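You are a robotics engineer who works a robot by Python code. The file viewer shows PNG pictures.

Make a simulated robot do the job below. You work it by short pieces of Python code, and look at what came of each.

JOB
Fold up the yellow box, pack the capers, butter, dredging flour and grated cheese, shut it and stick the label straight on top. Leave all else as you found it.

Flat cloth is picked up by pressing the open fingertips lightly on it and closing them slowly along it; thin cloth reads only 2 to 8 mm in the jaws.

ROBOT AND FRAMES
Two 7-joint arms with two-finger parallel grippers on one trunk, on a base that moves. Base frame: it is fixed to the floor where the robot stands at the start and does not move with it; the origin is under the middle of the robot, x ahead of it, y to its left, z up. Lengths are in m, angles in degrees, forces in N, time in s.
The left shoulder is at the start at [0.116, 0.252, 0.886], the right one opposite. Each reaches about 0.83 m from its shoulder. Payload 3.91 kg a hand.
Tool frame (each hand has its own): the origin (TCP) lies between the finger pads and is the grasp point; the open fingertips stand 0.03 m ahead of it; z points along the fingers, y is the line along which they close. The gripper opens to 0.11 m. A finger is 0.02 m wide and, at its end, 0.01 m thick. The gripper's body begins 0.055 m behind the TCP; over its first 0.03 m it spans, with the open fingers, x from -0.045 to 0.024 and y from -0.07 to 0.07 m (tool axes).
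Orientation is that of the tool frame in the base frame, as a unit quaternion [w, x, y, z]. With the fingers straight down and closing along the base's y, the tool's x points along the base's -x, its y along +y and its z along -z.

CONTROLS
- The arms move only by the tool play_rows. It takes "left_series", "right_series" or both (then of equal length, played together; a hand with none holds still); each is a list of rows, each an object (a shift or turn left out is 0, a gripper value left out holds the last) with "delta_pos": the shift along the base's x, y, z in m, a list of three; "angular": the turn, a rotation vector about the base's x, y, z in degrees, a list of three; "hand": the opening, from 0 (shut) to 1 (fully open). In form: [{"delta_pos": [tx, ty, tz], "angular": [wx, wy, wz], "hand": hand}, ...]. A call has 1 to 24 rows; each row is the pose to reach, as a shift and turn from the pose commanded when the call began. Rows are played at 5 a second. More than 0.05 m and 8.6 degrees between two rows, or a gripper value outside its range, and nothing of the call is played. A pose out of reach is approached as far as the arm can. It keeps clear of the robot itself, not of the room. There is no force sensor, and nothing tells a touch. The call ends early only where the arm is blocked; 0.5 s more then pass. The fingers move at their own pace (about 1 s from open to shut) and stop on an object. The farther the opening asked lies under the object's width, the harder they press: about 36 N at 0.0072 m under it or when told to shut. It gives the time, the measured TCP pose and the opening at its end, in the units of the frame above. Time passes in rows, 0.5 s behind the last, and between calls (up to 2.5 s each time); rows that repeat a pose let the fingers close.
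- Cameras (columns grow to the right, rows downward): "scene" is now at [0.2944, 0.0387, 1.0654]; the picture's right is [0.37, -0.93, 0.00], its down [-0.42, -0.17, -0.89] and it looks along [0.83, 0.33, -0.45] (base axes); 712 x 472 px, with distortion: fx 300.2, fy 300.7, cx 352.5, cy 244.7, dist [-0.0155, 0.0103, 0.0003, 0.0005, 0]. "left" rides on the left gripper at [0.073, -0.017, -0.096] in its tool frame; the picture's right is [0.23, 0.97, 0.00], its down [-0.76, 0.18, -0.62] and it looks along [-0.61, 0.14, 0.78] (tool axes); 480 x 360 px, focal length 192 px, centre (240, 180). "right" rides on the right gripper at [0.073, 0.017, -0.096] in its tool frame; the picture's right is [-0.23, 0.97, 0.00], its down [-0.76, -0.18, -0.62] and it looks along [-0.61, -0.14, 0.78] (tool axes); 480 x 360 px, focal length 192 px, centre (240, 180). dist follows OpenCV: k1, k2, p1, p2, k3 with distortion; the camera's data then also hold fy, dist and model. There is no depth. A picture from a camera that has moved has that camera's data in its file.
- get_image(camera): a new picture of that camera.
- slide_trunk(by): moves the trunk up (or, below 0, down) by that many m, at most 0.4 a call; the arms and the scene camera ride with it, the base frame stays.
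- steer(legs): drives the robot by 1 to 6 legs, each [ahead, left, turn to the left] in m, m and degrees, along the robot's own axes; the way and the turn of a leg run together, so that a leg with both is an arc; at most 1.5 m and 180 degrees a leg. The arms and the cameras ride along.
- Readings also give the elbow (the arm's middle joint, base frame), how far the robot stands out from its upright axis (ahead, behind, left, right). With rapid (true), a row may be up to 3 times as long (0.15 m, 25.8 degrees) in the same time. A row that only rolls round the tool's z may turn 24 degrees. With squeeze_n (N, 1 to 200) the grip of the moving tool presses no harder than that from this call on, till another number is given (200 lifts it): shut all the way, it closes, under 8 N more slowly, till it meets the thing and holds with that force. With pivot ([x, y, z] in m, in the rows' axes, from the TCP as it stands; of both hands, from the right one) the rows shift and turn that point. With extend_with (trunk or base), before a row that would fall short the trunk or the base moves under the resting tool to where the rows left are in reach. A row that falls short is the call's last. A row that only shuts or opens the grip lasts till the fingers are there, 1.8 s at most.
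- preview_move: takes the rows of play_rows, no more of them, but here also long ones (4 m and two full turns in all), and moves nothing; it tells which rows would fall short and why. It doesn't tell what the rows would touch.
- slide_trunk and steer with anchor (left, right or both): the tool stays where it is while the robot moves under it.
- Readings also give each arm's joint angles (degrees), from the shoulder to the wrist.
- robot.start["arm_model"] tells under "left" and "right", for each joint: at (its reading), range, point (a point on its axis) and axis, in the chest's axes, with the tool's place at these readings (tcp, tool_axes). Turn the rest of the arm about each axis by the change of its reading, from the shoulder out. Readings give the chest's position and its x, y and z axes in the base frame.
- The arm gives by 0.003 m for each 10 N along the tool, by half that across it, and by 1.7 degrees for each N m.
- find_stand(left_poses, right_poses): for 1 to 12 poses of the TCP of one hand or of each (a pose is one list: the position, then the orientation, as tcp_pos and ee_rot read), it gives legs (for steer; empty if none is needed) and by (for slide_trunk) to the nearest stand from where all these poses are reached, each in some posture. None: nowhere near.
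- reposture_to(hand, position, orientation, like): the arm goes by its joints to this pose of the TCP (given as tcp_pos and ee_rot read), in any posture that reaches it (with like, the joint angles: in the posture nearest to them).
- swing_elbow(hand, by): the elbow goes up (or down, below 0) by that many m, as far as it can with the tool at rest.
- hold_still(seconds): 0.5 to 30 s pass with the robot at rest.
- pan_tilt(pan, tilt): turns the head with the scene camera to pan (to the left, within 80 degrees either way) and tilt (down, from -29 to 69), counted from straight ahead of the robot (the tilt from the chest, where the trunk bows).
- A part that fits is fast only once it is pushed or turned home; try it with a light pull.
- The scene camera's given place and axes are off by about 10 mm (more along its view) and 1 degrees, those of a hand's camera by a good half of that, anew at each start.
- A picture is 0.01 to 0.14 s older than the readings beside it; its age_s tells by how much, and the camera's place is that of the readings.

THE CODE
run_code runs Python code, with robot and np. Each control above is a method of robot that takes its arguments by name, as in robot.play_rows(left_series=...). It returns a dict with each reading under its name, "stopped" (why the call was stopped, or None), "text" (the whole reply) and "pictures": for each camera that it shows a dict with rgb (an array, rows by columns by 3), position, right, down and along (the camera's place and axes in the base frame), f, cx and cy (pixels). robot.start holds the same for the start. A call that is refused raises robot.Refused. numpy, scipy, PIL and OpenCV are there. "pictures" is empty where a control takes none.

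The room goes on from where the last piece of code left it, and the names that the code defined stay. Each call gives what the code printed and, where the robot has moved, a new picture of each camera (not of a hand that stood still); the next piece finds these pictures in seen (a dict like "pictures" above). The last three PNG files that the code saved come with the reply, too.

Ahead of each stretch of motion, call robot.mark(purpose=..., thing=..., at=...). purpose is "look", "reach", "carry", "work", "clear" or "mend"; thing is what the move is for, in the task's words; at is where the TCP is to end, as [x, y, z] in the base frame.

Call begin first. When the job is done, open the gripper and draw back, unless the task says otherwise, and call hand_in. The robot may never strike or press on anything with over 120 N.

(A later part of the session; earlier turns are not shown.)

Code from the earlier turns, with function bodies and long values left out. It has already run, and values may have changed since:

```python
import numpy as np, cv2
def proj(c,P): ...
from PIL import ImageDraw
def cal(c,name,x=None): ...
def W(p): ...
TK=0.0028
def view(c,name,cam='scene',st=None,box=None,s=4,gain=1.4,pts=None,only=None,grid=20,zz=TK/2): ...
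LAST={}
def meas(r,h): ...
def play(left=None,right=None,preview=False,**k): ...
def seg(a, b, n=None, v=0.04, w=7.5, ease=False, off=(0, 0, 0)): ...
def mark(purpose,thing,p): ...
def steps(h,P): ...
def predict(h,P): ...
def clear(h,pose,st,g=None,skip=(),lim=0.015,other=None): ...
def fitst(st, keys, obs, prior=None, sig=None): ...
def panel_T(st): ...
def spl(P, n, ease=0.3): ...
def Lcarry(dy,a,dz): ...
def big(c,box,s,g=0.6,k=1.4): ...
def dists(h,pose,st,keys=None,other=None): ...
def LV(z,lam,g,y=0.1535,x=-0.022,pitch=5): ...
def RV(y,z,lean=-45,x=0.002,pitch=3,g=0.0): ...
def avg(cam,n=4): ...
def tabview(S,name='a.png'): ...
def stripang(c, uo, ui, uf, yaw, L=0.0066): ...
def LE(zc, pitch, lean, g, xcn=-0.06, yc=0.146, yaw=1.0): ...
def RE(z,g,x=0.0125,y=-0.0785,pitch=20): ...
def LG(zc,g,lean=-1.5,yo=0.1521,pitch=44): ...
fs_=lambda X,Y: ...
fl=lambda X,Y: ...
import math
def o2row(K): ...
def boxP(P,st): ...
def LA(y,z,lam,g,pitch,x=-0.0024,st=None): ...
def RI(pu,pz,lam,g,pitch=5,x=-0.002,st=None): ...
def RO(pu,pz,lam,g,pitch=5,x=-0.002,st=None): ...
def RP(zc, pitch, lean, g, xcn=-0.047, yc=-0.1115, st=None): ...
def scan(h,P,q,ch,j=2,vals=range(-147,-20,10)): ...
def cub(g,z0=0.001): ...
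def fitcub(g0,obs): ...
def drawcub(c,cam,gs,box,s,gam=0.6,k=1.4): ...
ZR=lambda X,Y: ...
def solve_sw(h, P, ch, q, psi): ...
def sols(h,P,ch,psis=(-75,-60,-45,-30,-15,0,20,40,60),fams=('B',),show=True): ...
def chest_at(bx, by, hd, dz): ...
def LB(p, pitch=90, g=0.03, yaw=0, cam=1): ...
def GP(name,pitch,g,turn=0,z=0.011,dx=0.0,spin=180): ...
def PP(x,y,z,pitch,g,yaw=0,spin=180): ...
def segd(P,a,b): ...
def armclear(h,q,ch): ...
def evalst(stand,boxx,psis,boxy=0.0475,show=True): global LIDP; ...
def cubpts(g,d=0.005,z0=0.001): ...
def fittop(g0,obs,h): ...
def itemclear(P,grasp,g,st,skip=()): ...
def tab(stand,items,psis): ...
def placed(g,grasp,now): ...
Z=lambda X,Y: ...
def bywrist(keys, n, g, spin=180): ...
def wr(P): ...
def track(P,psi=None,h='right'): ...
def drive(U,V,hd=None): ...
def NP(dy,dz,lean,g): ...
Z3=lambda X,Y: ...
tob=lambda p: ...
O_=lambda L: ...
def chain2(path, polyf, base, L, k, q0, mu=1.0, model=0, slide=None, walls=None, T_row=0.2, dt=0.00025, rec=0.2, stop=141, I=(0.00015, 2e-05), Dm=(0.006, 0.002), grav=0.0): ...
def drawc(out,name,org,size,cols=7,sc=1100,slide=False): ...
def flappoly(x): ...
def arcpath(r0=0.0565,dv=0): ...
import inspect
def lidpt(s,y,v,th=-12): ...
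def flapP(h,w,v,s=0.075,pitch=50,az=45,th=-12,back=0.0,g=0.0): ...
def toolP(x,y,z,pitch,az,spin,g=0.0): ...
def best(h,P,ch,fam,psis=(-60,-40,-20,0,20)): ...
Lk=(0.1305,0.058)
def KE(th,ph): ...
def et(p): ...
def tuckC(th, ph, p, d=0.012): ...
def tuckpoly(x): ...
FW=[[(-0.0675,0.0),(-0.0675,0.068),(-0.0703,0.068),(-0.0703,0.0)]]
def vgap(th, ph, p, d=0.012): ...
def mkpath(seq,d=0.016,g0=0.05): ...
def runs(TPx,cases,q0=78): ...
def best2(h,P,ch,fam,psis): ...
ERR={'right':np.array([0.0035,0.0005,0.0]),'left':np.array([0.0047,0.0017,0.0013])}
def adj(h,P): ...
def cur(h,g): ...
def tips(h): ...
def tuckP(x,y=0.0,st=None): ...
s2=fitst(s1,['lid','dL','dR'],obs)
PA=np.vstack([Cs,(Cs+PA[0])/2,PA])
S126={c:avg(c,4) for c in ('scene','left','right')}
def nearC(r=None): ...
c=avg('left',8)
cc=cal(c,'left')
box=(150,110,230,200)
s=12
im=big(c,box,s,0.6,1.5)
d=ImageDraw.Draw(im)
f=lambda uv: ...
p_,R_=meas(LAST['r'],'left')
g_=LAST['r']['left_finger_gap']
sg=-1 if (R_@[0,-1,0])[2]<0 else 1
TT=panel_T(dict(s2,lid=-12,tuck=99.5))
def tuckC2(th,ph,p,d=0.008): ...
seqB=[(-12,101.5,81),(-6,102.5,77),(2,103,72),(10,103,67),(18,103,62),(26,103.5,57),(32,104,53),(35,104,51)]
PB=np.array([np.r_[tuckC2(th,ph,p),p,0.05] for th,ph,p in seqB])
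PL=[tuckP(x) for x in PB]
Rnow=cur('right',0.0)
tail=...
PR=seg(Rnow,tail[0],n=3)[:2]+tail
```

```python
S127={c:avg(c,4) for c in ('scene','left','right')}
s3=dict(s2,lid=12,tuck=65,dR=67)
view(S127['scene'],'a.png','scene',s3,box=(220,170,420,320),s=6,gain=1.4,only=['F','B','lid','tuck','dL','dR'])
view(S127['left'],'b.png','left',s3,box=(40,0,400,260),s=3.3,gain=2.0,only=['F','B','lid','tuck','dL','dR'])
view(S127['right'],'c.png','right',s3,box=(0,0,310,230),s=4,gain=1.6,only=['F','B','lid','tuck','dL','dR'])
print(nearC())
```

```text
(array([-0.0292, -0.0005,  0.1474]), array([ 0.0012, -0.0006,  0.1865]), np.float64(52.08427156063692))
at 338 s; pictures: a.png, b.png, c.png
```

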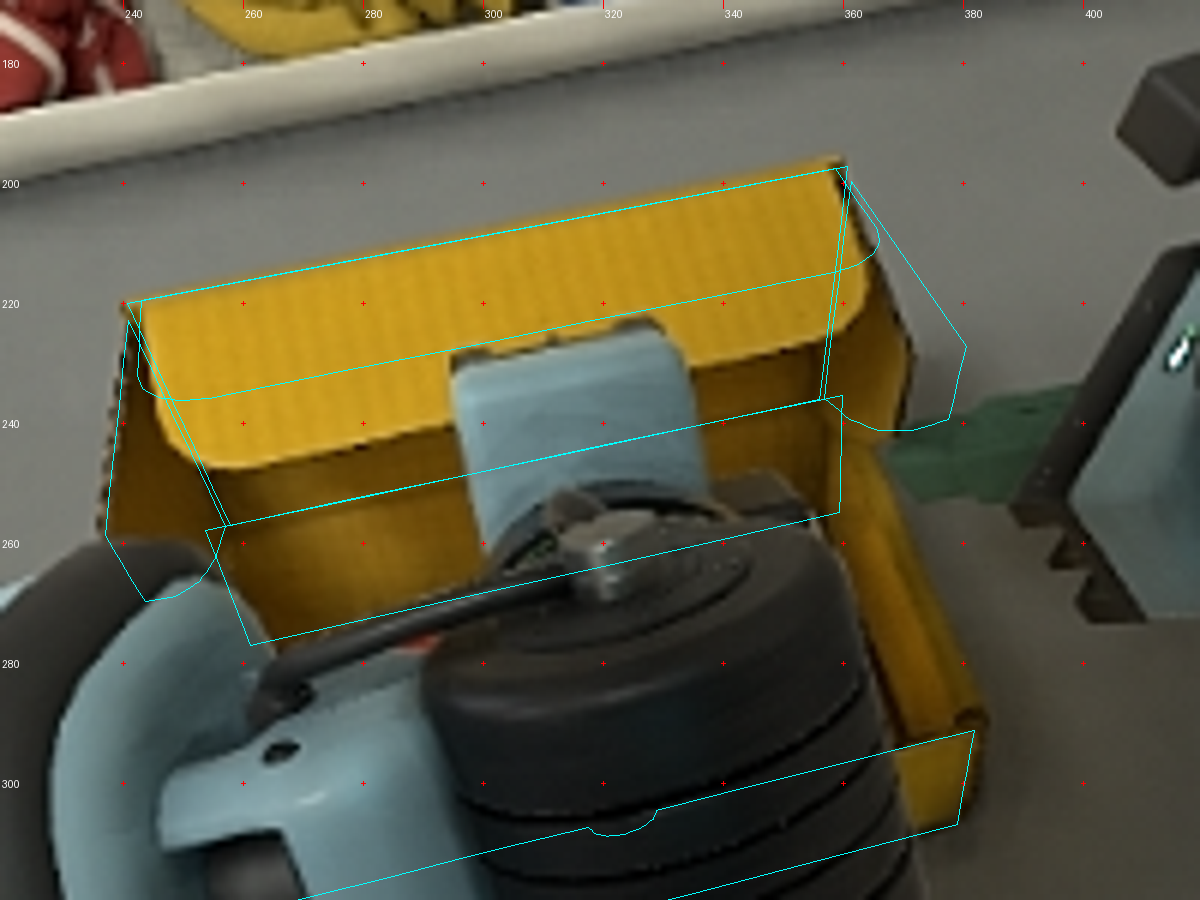

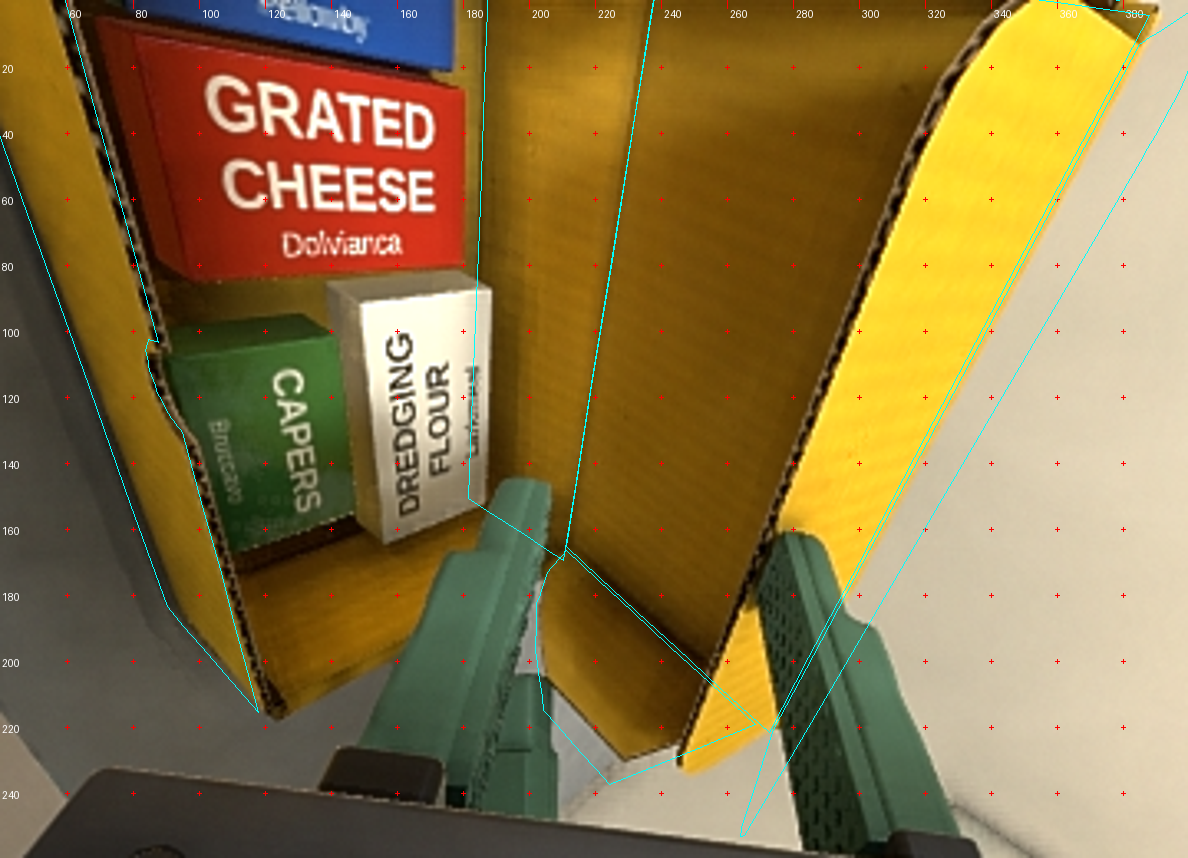

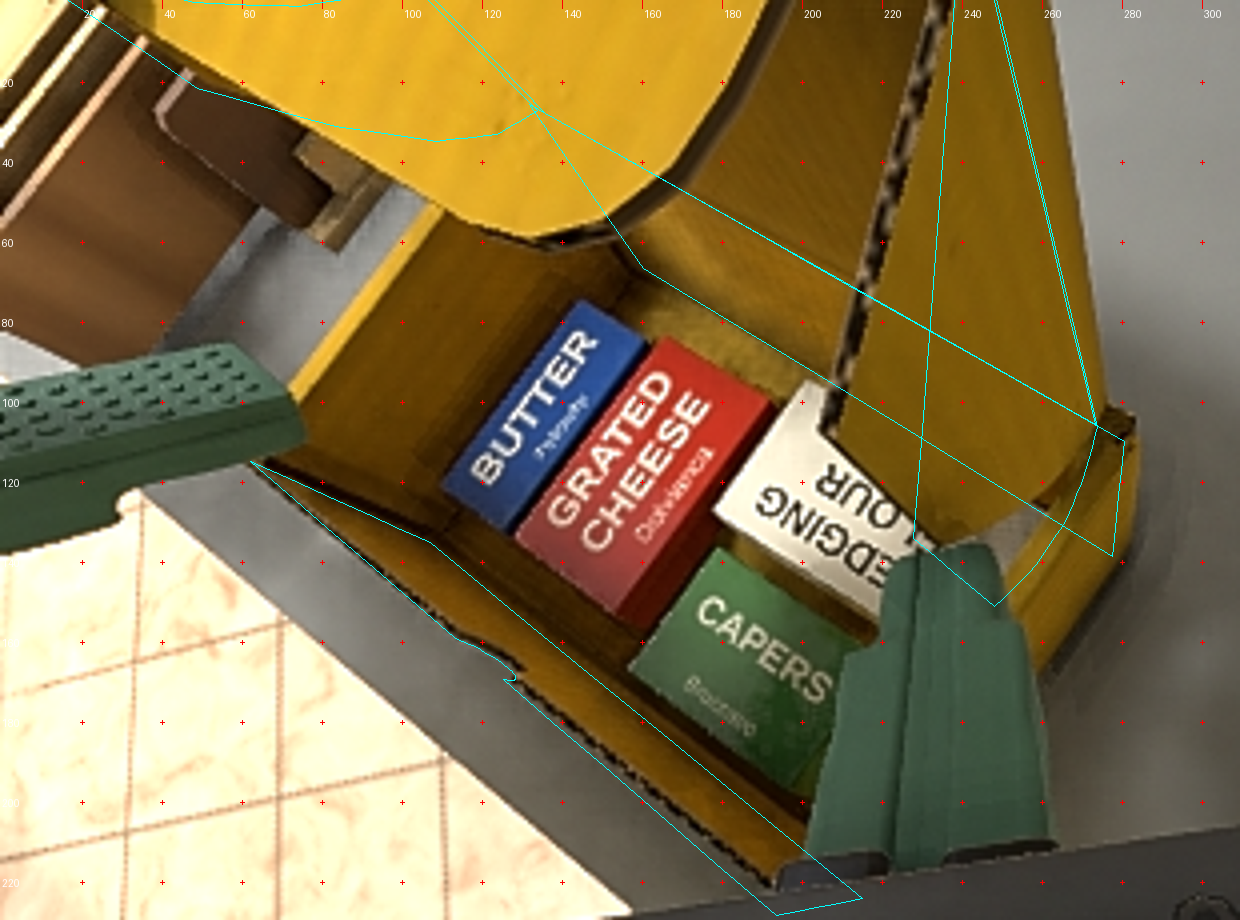

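```python
R_,L_,C_=S127['right'],S127['left'],S127['scene']
obs=[(R_,'right','dR',(0.237,-0.1605),(206.5,107)),(C_,'scene','dR',(0.237,-0.1605),(371,227)),(C_,'scene','lid',(0.264,-0.104),(359.5,196)),(C_,'scene','lid',(0.264,0.104),(240,220)),(C_,'scene','tuck',(0.322,0.082),(256,247.5)),(C_,'scene','tuck',(0.322,-0.082),(355,225.7)),(L_,'left','dR',(0.237,-0.1605),(229,229.5)),(L_,'left','lid',(0.264,0.104),(389,3)),(C_,'scene','dL',(0.237,0.1605),(236,257))]
s3=fitst(dict(s2,lid=10,tuck=90,dR=85),['lid','tuck','dR','dL','x','y','yaw'],obs)
s3=fitst(dict(s2,lid=10,tuck=90,dR=85),['lid','tuck','dR','dL'],obs)
view(C_,'a.png','scene',s3,box=(220,170,420,320),s=6,gain=1.4,only=['F','B','lid','tuck','dL','dR'])
view(L_,'b.png','left',s3,box=(40,0,400,260),s=3.3,gain=2.0,only=['F','B','lid','tuck','dL','dR'])
view(R_,'c.png','right',s3,box=(0,0,310,230),s=4,gain=1.6,only=['F','B','lid','tuck','dL','dR'])
TT=panel_T(s3)
for nm,x,z in (('edge outer',0.322,0),('crease hinge',0.264,TK)): print(nm,tob(TT['tuck'][0]@[x,0,z]+TT['tuck'][1]))
```

```text
{'lid': 10.4, 'tuck': 99.8, 'dR': 84.5, 'dL': 71.9, 'x': 0.0202, 'y': 0.0475, 'yaw': 0.4} [-0.3, 1.7, -0.0, -0.1, -1.1, -2.3, -0.4, -1.6, 3.2, -0.4, 1.4, -0.8, 0.6, -1.6, 1.7, -0.4, 0.0, -0.2]
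{'lid': 8.0, 'tuck': 106.4, 'dR': 82.9, 'dL': 73.1} [-2.3, 3.5, 1.3, -0.5, -0.2, -2.4, 0.3, -4.1, 3.3, -1.7, 1.2, 0.1, 1.1, 1.7, 1.3, 5.0, 0.2, -3.2]
edge outer [0.0046 0.     0.1802]
crease hinge [0.0596 0.     0.1987]
at 338 s; pictures: a.png, b.png, c.png
```

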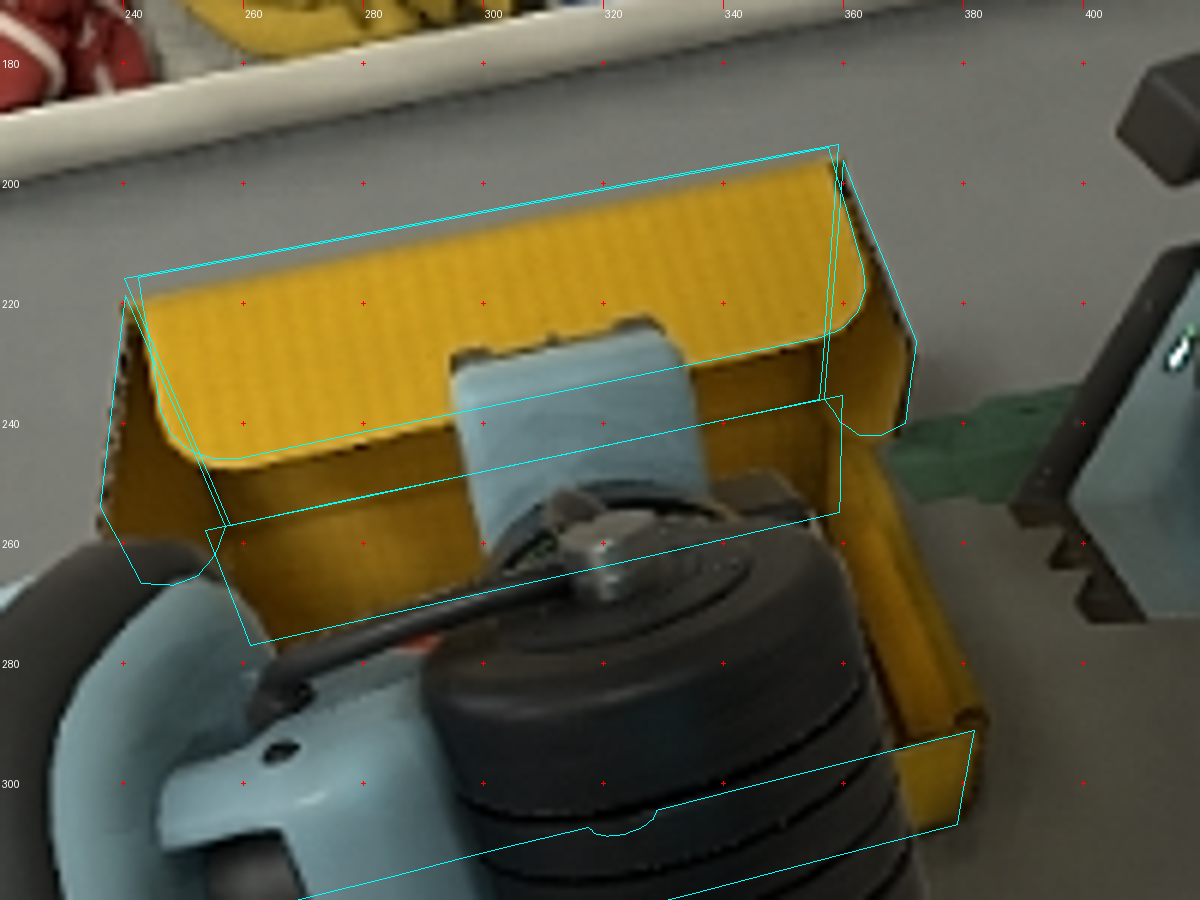

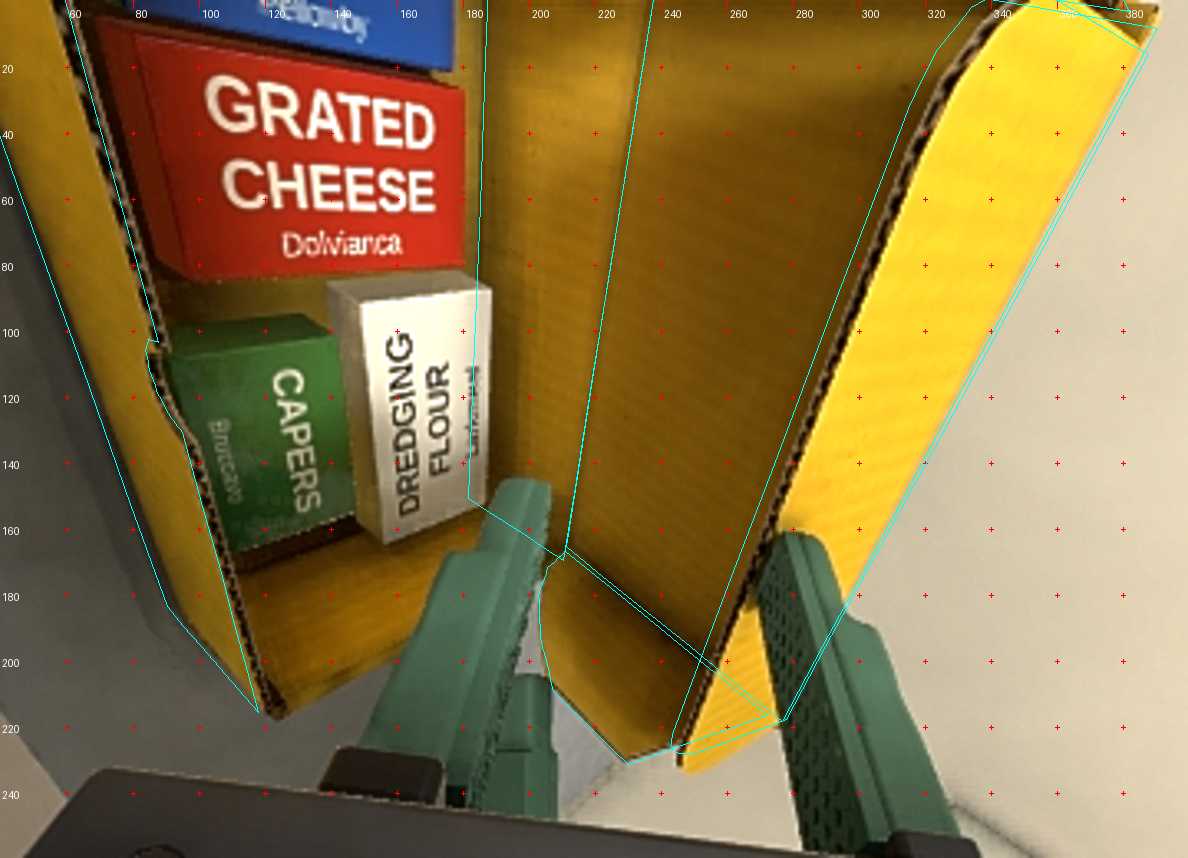

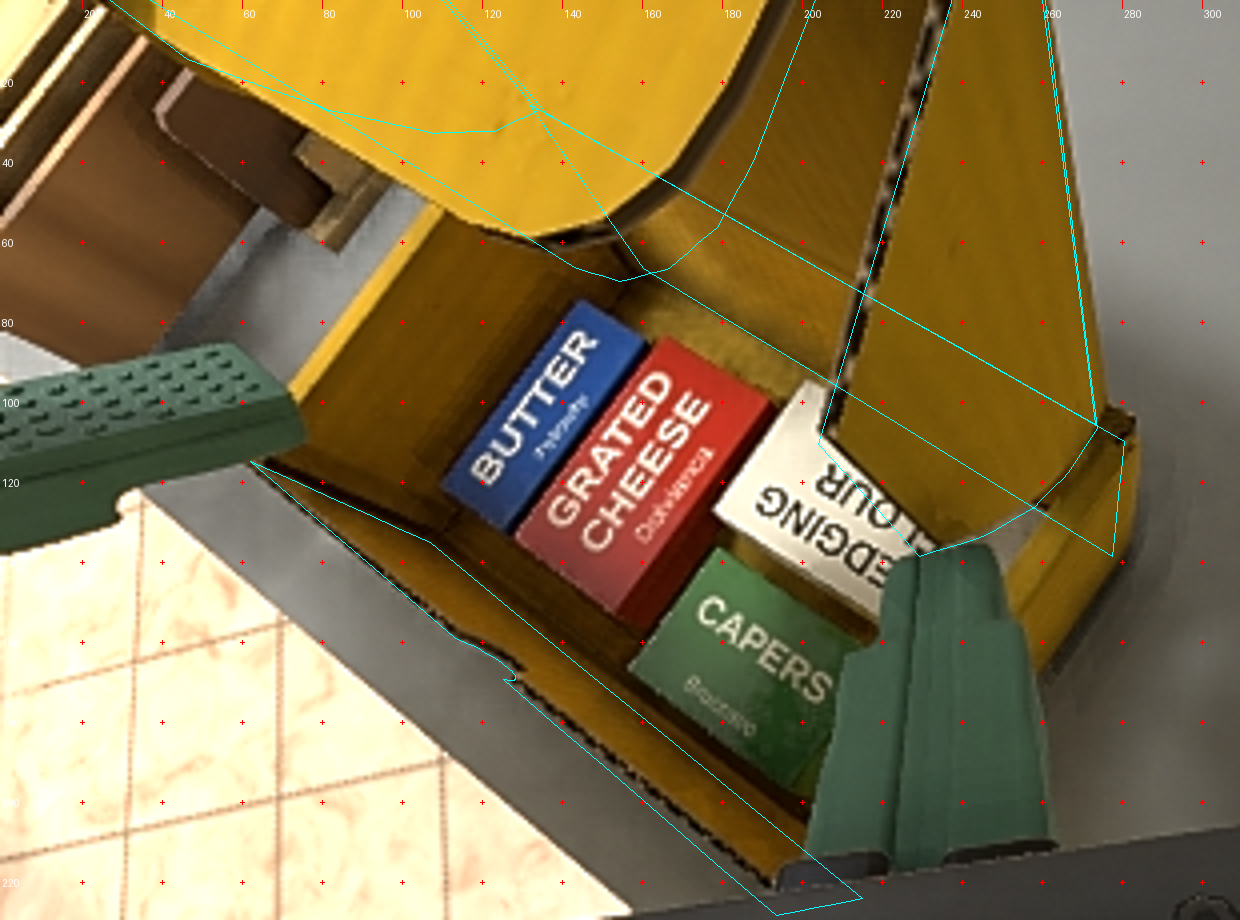

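```python
ERR['left']=np.array([0.005,0.0005,0.002]);ERR['right']=np.array([0.006,0.0,-0.0007])
c0=nearC();k0=[c0[0][0],c0[0][2],51,0.05]
keys=np.array([k0,[-0.028,0.195,49,0.05],[-0.018,0.245,46,0.05],[0.018,0.262,42,0.05]])
PL=spl([cur('left',0.05)]+[tuckP(x) for x in keys[1:]],9,0.6)
Rn=cur('right',0.0);Rt=flapP('right',0.034,0.038,th=9)
mid=(Rn[0]+[-0.004,-0.022,0.006],Rn[1],0.0)
PR=spl([Rn,mid,Rt],7,0.6)
s4=dict(s3,lid=9,tuck=50,dR=67)
for a in PL: print(tob(a[0]+a[1][:,2]*.03),clear('left',a,s4,lim=0.015,other=PR[-1]))
print([clear('right',a,s4,lim=0.012) for a in PR])
print(steps('left',adj('left',PL)),steps('right',adj('right',PR)));predict('left',PL);predict('right',PR)
mark('mend','tuck of the yellow box lid',PL[-1][0])
r=play(left=adj('left',PL),right=adj('right',PR))
```

```text
[-0.0146  0.      0.1761] 
[-0.0138  0.      0.19  ] tuck:f+tip:12
[-0.0123  0.      0.2072] tuck:f+tip:-1
[-0.01   -0.      0.2272] tuck:f+tip:13
[-0.0061 -0.      0.2487] 
[-0.0001 -0.      0.2637] 
[ 0.0116 -0.      0.2722] 
[0.026 0.    0.277] 
[0.0366 0.     0.2787] 
['dR:f+tip:-1', 'dR:f+tip:1', 'dR:f-tip:4', 'dR:f-tip:5', 'dR:f-tip:4', 'dR:f-tip:8', 'dR:f-tip:11']
(np.float64(0.022), np.float64(1.5)) (np.float64(0.01), np.float64(0.0))
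left err 0.0 margin [ 56.  26.  58.  36. 111.  11. 168.] step 7.0 end [114.   4. -89.  95.  53. -90.  -1.] elbow end [-0.12  0.36  0.44] y range 0.36 0.36
right err 0.0 margin [ 98.  81.  72.  25.  33.  79. 149.] step 3.0 end [  71.   65.  -68.  116. -118.   36.   11.] elbow end [-0.3  -0.43  0.31] y range -0.44 -0.43
t 340.7 stopped None
  left tcp [0.0326 0.0473 0.3001] tip [0.0529 0.0464 0.278 ] err mm [4.1 0.7 1.1] deg [-0.6 -0.7 -0.8] gap 0.0498 
     q [91.9, -0.2, -66.4, 96.8, 29.9, -105.2, -19.0] elbow [-0.13  0.34  0.32]
  right tcp [ 0.0245 -0.1145  0.1553] tip [ 0.0411 -0.0986  0.136 ] err mm [ 4.  -0.1 -0.8] deg [ 0.   0.  -0.1] gap 0.0 
     q [77.8, 65.9, -76.5, 116.5, -119.3, 33.0, 15.0] elbow [-0.29 -0.43  0.33]
at 341 s; pictures: scene, right, left
```

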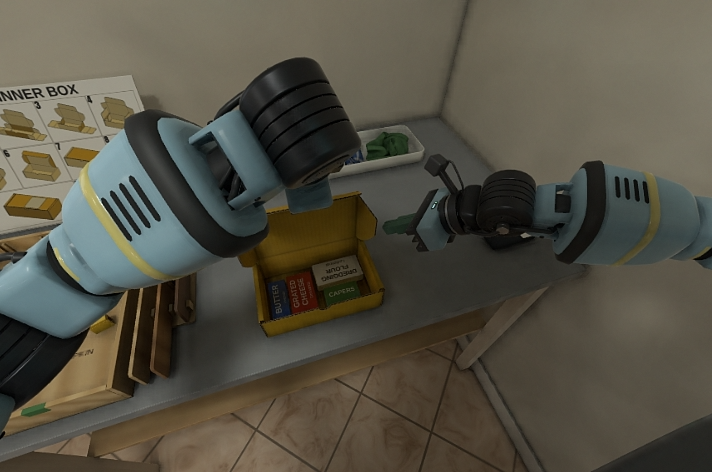

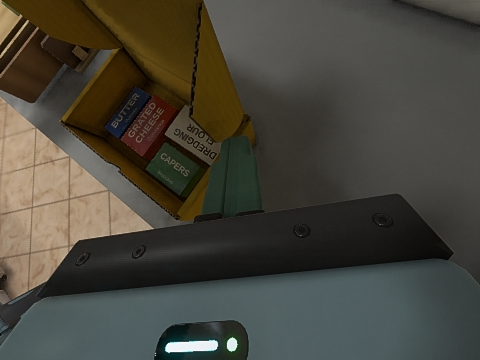

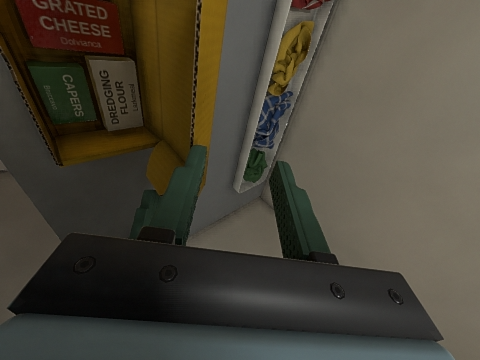

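```python
S128={c:avg(c,5) for c in ('scene','left','right')}
R_,L_,C_=S128['right'],S128['left'],S128['scene']
s4=dict(s3,lid=6,tuck=48,dR=67,dL=72)
view(C_,'a.png','scene',s4,box=(225,175,405,345),s=6,gain=1.4,only=['F','B','lid','tuck','dL','dR'])
view(L_,'b.png','left',s4,box=(0,0,300,240),s=4,gain=2.0,only=['F','B','lid','tuck','dL','dR'])
view(R_,'c.png','right',s4,box=(40,0,290,230),s=4.5,gain=1.6,only=['F','B','lid','tuck','dL','dR'])
print(nearC())
```

```text
(array([ 0.0176, -0.0003,  0.2612]), array([ 0.0542, -0.0004,  0.2949]), np.float64(42.680064761385154))
at 341 s; pictures: a.png, b.png, c.png
```

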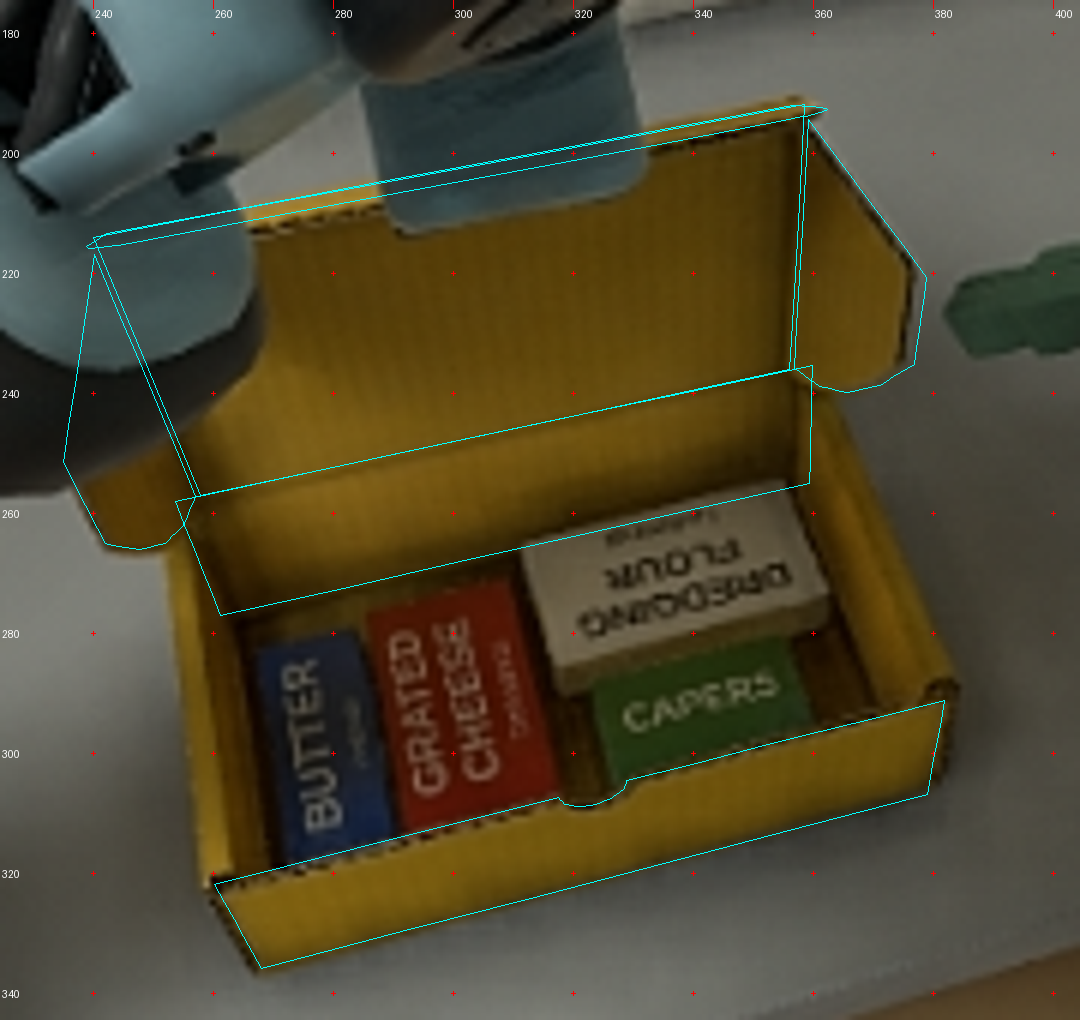

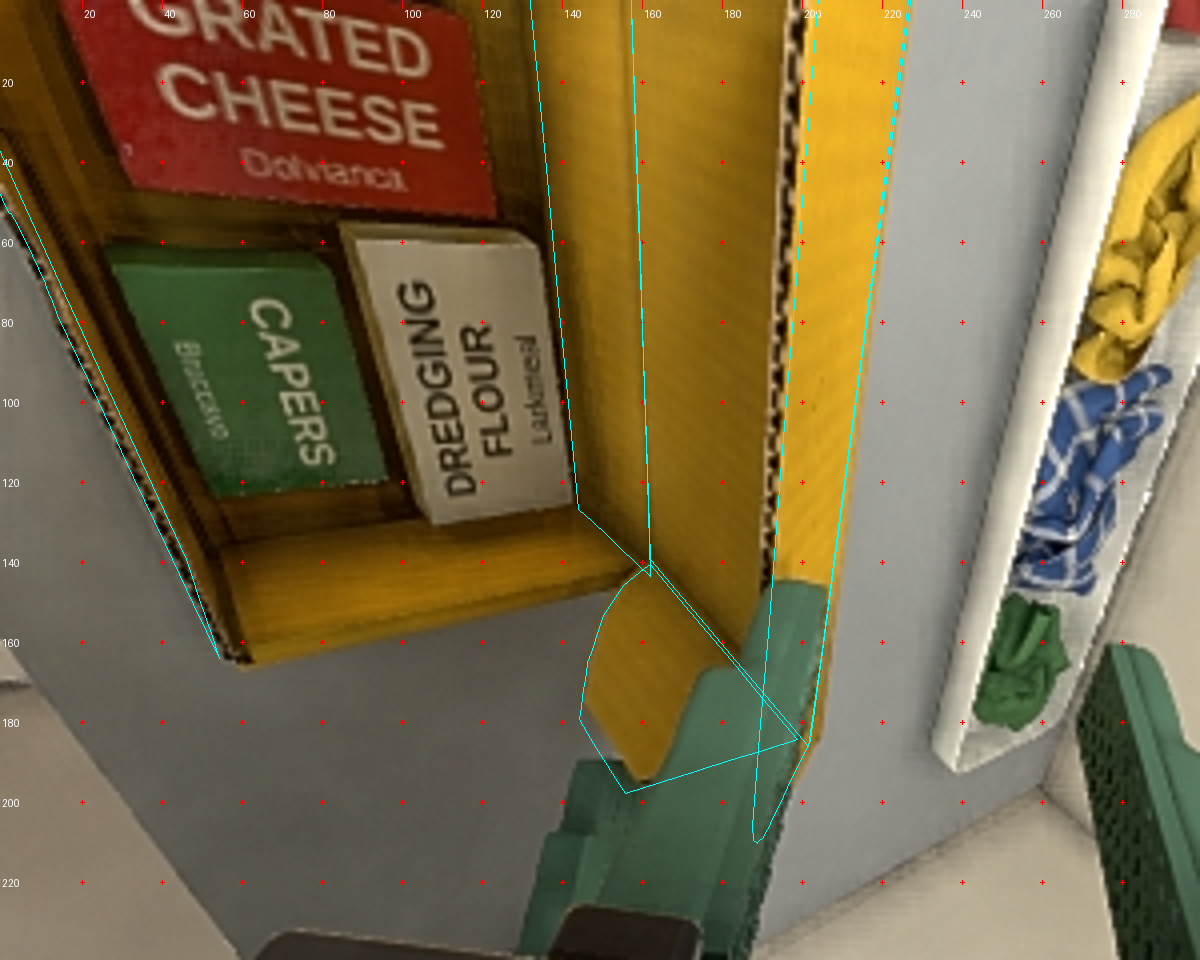

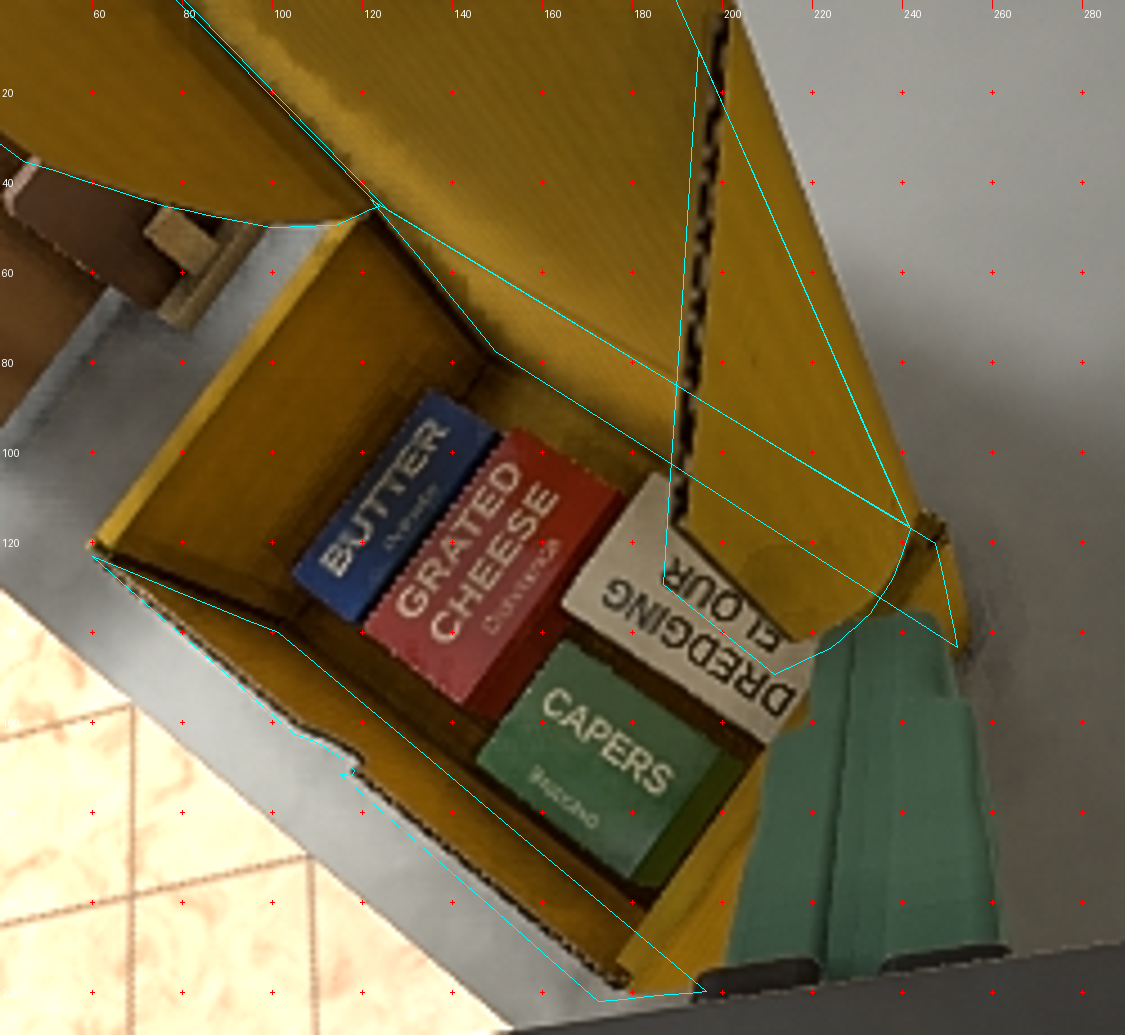

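```python
obs=[(C_,'scene','F',(-0.1328,0.1124),(259.7,322.3)),(C_,'scene','F',(-0.1328,-0.1124),(381.5,289.3)),(C_,'scene','F',(-0.1223,0),(323,308.3)),(R_,'right','F',(-0.1328,0.1124),(60,121.3)),(L_,'left','F',(-0.1328,-0.1124),(56.5,163.5)),
(R_,'right','dR',(0.237,-0.1605),(190.5,115.5)),(C_,'scene','dR',(0.237,-0.1605),(376,218)),(L_,'left','dR',(0.237,-0.1605),(160,194.5)),(C_,'scene','lid',(0.264,-0.104),(358,190.8)),(L_,'left','lid',(0.264,-0.104),(203.5,184))]
s4=fitst(s4,['x','y','yaw','lid','dR'],obs)
for tk in (48,52,55,58):
    TT=panel_T(dict(s4,tuck=tk));f=lambda x,y,z:W(TT['tuck'][0]@[x,y,z]+TT['tuck'][1])
    print(tk,'L',proj(cal(L_,'left'),np.array([f(0.322,y,TK/2) for y in (0.06,0.03,0.0)])).round(1).tolist(),'scene',proj(cal(C_,'scene'),np.array([f(0.322,y,TK/2) for y in (0.06,-0.06)])).round(1).tolist())
```

```text
{'x': 0.0191, 'y': 0.0492, 'yaw': -0.6, 'lid': 4.1, 'dR': 67.3} [-0.1, -0.8, -0.6, 0.7, -0.1, -0.5, 0.1, 1.1, 0.8, -0.6, -1.0, 2.0, 0.7, -0.2, 1.0, 1.4, -1.8, -1.3, 2.9, -0.8]
48 L [[211.3, 47.8], [206.2, 97.3], [202.4, 134.9]] scene [[262.4, 208.1], [338.5, 193.4]]
52 L [[204.9, 46.0], [200.7, 95.8], [197.5, 133.6]] scene [[263.0, 210.7], [338.9, 196.0]]
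55 L [[200.2, 44.7], [196.6, 94.6], [193.9, 132.6]] scene [[263.5, 212.6], [339.3, 197.8]]
58 L [[195.6, 43.3], [192.6, 93.4], [190.4, 131.4]] scene [[264.0, 214.6], [339.6, 199.7]]
at 341 s; pictures: none, as the robot has not moved
```

```python
src=inspect.getsource(chain2).replace('def chain2(','def chain3(').replace('grav=0.0):','grav=0.0,init=None,ext=None):').replace("prev=None;mx=[0.,0.]","prev=None;mx=[0.,0.]\n    if init: q=list(init[0]);mx=list(init[1])").replace("        if q[1]>math.radians(stop)","        if ext: tau[0]+=ext(q,v)\n        if q[1]>math.radians(stop)").replace("r=0.0014;","r=0.003;").replace("-0.0005<d<r","0.0012<d<r")
exec(src)
def tuckpoly2(x):
    cx,cz,p,g=x;p=math.radians(p);e=(math.sin(p),-math.cos(p));t=(-math.cos(p),-math.sin(p))
    sh=[(0,0),(0,0.006),(0.004,0.0095),(0.022,0.0095),(0.023,0.015),(0.085,0.015),(0.085,0)]
    f=lambda s,b:(cx-e[0]*s+t[0]*b,cz-e[1]*s+t[1]*b)
    return [[f(s,b) for s,b in sh],[f(s,-g-b) for s,b in sh]]
def tuckC3(th,ph,p,a=0.033):
    K,u,n=KE(th,ph);e,t=et(p);al=th+ph
    if al<=p+45: return K+u*(a+0.011)+n*0.003-t*0.0095+e*0.004
    if al<=p+90: return K+u*(a+0.006)+n*0.003-t*0.006
    return K+u*a+n*0.003
def vgap3(th,ph,p,a=0.033):
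    C=tuckC3(th,ph,p,a);e,t=et(p);K,_,_=KE(th,ph);b=math.radians(th);n=np.array([math.cos(b),math.sin(b)])
    g=(0.003-(C-K)@n)/((-t)@n);return round(g,4),round((C-t*g-K)@[math.sin(b),-math.cos(b)],4)
for th in (20,28,35,45,55,62,68):
    print(th,[(p,)+tuple(map(float,vgap3(th,104,p))) for p in (5,12,20,28,36,44)])
seqC=[(1,57,33),(3,72,27),(6,87,21),(10,98,16),(15,102,13),(21,103,12),(28,104,13),(35,104,17)]
PC_=np.array([np.r_[tuckC3(th,ph,p),p,0.042] for th,ph,p in seqC]);PC_=np.vstack([[0.0176,0.259,42,0.05],[0.021,0.243,37,0.044],PC_]);print(PC_.round(4))
def runs3(Px,cases,init=(1,57),show=None):
    for dx,dz,mu,jam in cases:
        ext=(lambda q,v:-0.12*jam*min(1,max(0,(q[0]-math.radians(113))/0.05))*(1 if v[0]>-0.02 else 0))
        out=chain3(Px+[dx,dz,0,0],tuckpoly2,(0.071,0.068),Lk,(0.12,0.12),math.radians(75),mu=mu,walls=FW,init=([math.radians(90+init[0]),math.radians(init[1])],[math.radians(16/0.55),math.radians(104)]),ext=ext)
        A=np.array([[np.degrees(o[1][0])-90,np.degrees(o[1][1])] for o in out]);Fm=np.array([np.sum(o[4][:2],axis=0) for o in out])
        aa=np.linalg.norm(np.array(out[-1][3][0][0])-out[-1][2][1])
        print(dx,dz,mu,jam,'|',' '.join(f'{a:.0f}/{b:.0f}' for a,b in A[2:-2]),'| end %.0f/%.0f'%tuple(A[-1]),'a %.3f'%aa,'Fx %.1f %.1f'%(Fm[:,0].min(),Fm[:,0].max()),'far',np.round(out[-1][4][1],1))
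        if show: drawc(out,show,(-0.14,0.04),(0.30,0.30),cols=5,sc=900);show=None
runs3(PC_,[(0,0,0.7,2),(0,0,0.3,0),(0,0,0.3,2),(0,0,0.5,0),(0,0,1.2,0),(0,0,1.2,3),(0.003,0,0.7,1),(-0.003,0,0.7,1),(0,0.003,0.7,1),(0,-0.003,0.7,1)],show='a.png')
```

```text
20 [(5, 0.037, 0.0147), (12, 0.0361, 0.0101), (20, 0.0357, 0.0051), (28, 0.0361, 0.0), (36, 0.0372, -0.0054), (44, 0.0395, -0.012)]
28 [(5, 0.0388, 0.0202), (12, 0.0372, 0.0153), (20, 0.0361, 0.0101), (28, 0.0357, 0.0051), (36, 0.0361, 0.0), (44, 0.0372, -0.0054)]
35 [(5, 0.0413, 0.0257), (12, 0.0388, 0.0202), (20, 0.037, 0.0147), (28, 0.036, 0.0095), (36, 0.0358, 0.0044), (44, 0.0362, -0.0006)]
45 [(5, 0.0467, 0.0351), (12, 0.0426, 0.0283), (20, 0.0394, 0.0217), (28, 0.0374, 0.016), (36, 0.0362, 0.0107), (44, 0.0358, 0.0057)]
55 [(5, 0.0556, 0.0477), (12, 0.0489, 0.0384), (20, 0.0436, 0.0301), (28, 0.0401, 0.0233), (36, 0.0378, 0.0174), (44, 0.0364, 0.012)]
62 [(5, 0.0656, 0.0601), (12, 0.0556, 0.0477), (20, 0.0481, 0.0373), (28, 0.0431, 0.0292), (36, 0.0398, 0.0225), (44, 0.0376, 0.0167)]
68 [(5, 0.0787, 0.0752), (12, 0.0639, 0.0581), (20, 0.0534, 0.0448), (28, 0.0467, 0.0351), (36, 0.0422, 0.0274), (44, 0.0391, 0.021)]
[[ 0.0176  0.259  42.      0.05  ]
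 [ 0.021   0.243  37.      0.044 ]
 [ 0.0431  0.2262 33.      0.042 ]
 [ 0.0326  0.214  27.      0.042 ]
 [ 0.0239  0.2009 21.      0.042 ]
 [ 0.016   0.1892 16.      0.042 ]
 [ 0.0065  0.1817 13.      0.042 ]
 [-0.0048  0.1739 12.      0.042 ]
 [-0.0168  0.1634 13.      0.042 ]
 [-0.0278  0.152  17.      0.042 ]]
0 0 0.7 2 | 1/57 4/69 7/85 11/97 16/101 22/102 27/104 33/104 | end 33/104 a 0.038 Fx 0.0 1.6 far [-1.1 -2.4]
0 0 0.3 0 | 1/57 7/61 16/65 27/59 33/57 39/57 46/57 53/57 | end 53/57 a 0.007 Fx -0.2 0.3 far [0. 0.]
0 0 0.3 2 | 1/57 7/61 16/65 25/77 29/91 39/57 46/57 52/57 | end 52/57 a 0.007 Fx -0.0 19.7 far [0. 0.]
0 0 0.5 0 | 1/57 7/63 10/81 14/96 19/101 25/102 32/104 39/104 | end 39/104 a 0.024 Fx 0.0 2.9 far [0. 0.]
0 0 1.2 0 | 1/57 3/71 6/86 10/97 15/102 21/103 28/104 35/104 | end 35/104 a 0.032 Fx 0.0 2.0 far [0. 0.]
0 0 1.2 3 | 1/57 3/71 6/86 10/97 15/102 21/103 28/104 35/104 | end 35/104 a 0.033 Fx -0.5 1.5 far [0. 0.]
0.003 0 0.7 1 | 1/57 4/68 7/86 11/99 16/104 22/106 29/108 36/108 | end 36/108 a 0.028 Fx 0.0 2.1 far [0. 0.]
-0.003 0 0.7 1 | 1/58 5/69 8/84 12/95 17/99 23/99 29/100 36/99 | end 36/99 a 0.032 Fx 0.0 1.4 far [0. 0.]
0 0.003 0.7 1 | 1/57 4/65 7/82 10/93 15/97 21/98 28/100 35/100 | end 35/100 a 0.032 Fx 0.0 1.4 far [0. 0.]
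0 -0.003 0.7 1 | 2/58 5/72 8/89 13/102 18/106 24/107 31/108 38/107 | end 38/107 a 0.028 Fx 0.0 2.1 far [0. 0.]
at 341 s; pictures: a.png
```

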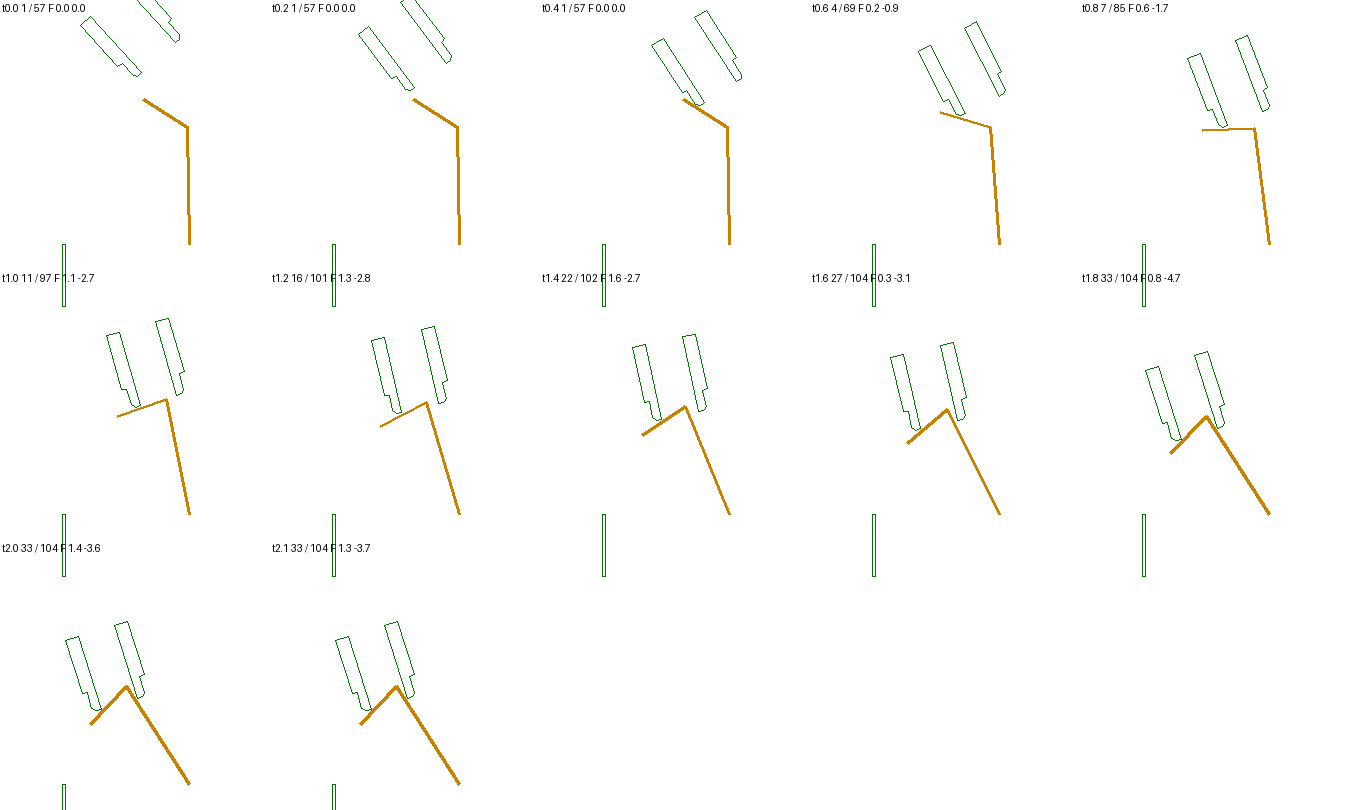

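```python
seqC=[(1,57,35),(7,67,30),(13,78,24),(17,90,19),(20,99,15),(24,103,13),(30,104,13),(36,104,16)]
A0=0.037
PC_=np.array([np.r_[tuckC3(th,ph,p,A0),p,0.045] for th,ph,p in seqC]);PC_=np.vstack([[0.0176,0.259,42,0.05],[0.029,0.243,38,0.046],PC_]);print(PC_.round(4))
print([vgap3(th,ph,p,A0) for th,ph,p in seqC[-3:]])
runs3(PC_,[(0,0,0.4,2),(0,0,0.25,0),(0,0,0.3,0),(0,0,0.3,2),(0,0,0.4,0),(0,0,0.5,0),(0,0,0.7,2),(0,0,1.2,0),(0,0,1.2,3),(0.003,0,0.5,1),(-0.003,0,0.5,1),(0,0.003,0.5,1),(0,-0.003,0.5,1)],show='a.png')
```

```text
[[ 0.0176  0.259  42.      0.05  ]
 [ 0.029   0.243  38.      0.046 ]
 [ 0.0397  0.2286 35.      0.045 ]
 [ 0.02    0.2149 30.      0.045 ]
 [ 0.0041  0.1998 24.      0.045 ]
 [-0.0035  0.185  19.      0.045 ]
 [-0.0074  0.1753 15.      0.045 ]
 [-0.0134  0.1673 13.      0.045 ]
 [-0.0229  0.1575 13.      0.045 ]
 [-0.0318  0.1472 16.      0.045 ]]
[(np.float64(0.0405), np.float64(0.0131)), (np.float64(0.0414), np.float64(0.0182)), (np.float64(0.0422), np.float64(0.0205))]
0 0 0.4 2 | 1/57 8/64 15/74 19/87 22/98 25/102 28/104 34/104 | end 34/104 a 0.041 Fx -0.1 1.4 far [-1.5 -2.3]
0 0 0.25 0 | 1/57 9/63 18/68 29/69 38/60 43/57 49/57 55/57 | end 55/57 a 0.006 Fx -0.0 0.6 far [0. 0.]
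0 0 0.3 0 | 1/57 9/63 17/70 23/82 26/96 30/102 36/103 42/103 | end 42/103 a 0.024 Fx -0.0 3.0 far [0. 0.]
0 0 0.3 2 | 1/57 9/63 17/70 23/82 25/96 25/102 28/104 34/104 | end 35/104 a 0.040 Fx -0.2 1.0 far [-1.5 -1.8]
0 0 0.4 0 | 1/57 8/64 15/74 19/87 22/98 26/102 32/103 38/103 | end 38/103 a 0.032 Fx 0.0 2.1 far [0. 0.]
0 0 0.5 0 | 1/57 8/65 14/76 18/89 21/98 25/102 31/103 37/103 | end 37/103 a 0.035 Fx 0.0 2.0 far [0. 0.]
0 0 0.7 2 | 1/57 7/67 13/77 17/90 20/99 24/103 28/104 34/104 | end 34/104 a 0.041 Fx 0.0 1.5 far [-1.5 -3.9]
0 0 1.2 0 | 1/57 7/67 13/77 17/90 20/99 24/103 30/104 36/104 | end 36/104 a 0.037 Fx 0.0 1.9 far [0. 0.]
0 0 1.2 3 | 1/57 7/67 13/77 17/90 20/99 24/103 28/104 34/104 | end 34/104 a 0.041 Fx -0.2 2.3 far [-0.8 -5.8]
0.003 0 0.5 1 | 1/57 8/65 14/77 18/90 21/101 25/106 31/107 35/107 | end 35/107 a 0.037 Fx 0.0 1.5 far [0. 0.]
-0.003 0 0.5 1 | 1/58 8/66 15/75 18/87 21/96 25/100 31/100 37/100 | end 37/100 a 0.037 Fx -0.0 1.4 far [0. 0.]
0 0.003 0.5 1 | 1/57 7/64 13/74 17/87 19/95 23/99 29/101 35/101 | end 35/101 a 0.038 Fx 0.0 1.3 far [0. 0.]
0 -0.003 0.5 1 | 2/58 9/67 15/78 20/91 23/102 27/106 33/107 39/107 | end 39/107 a 0.032 Fx -0.0 2.0 far [0. 0.]
at 341 s; pictures: a.png
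```

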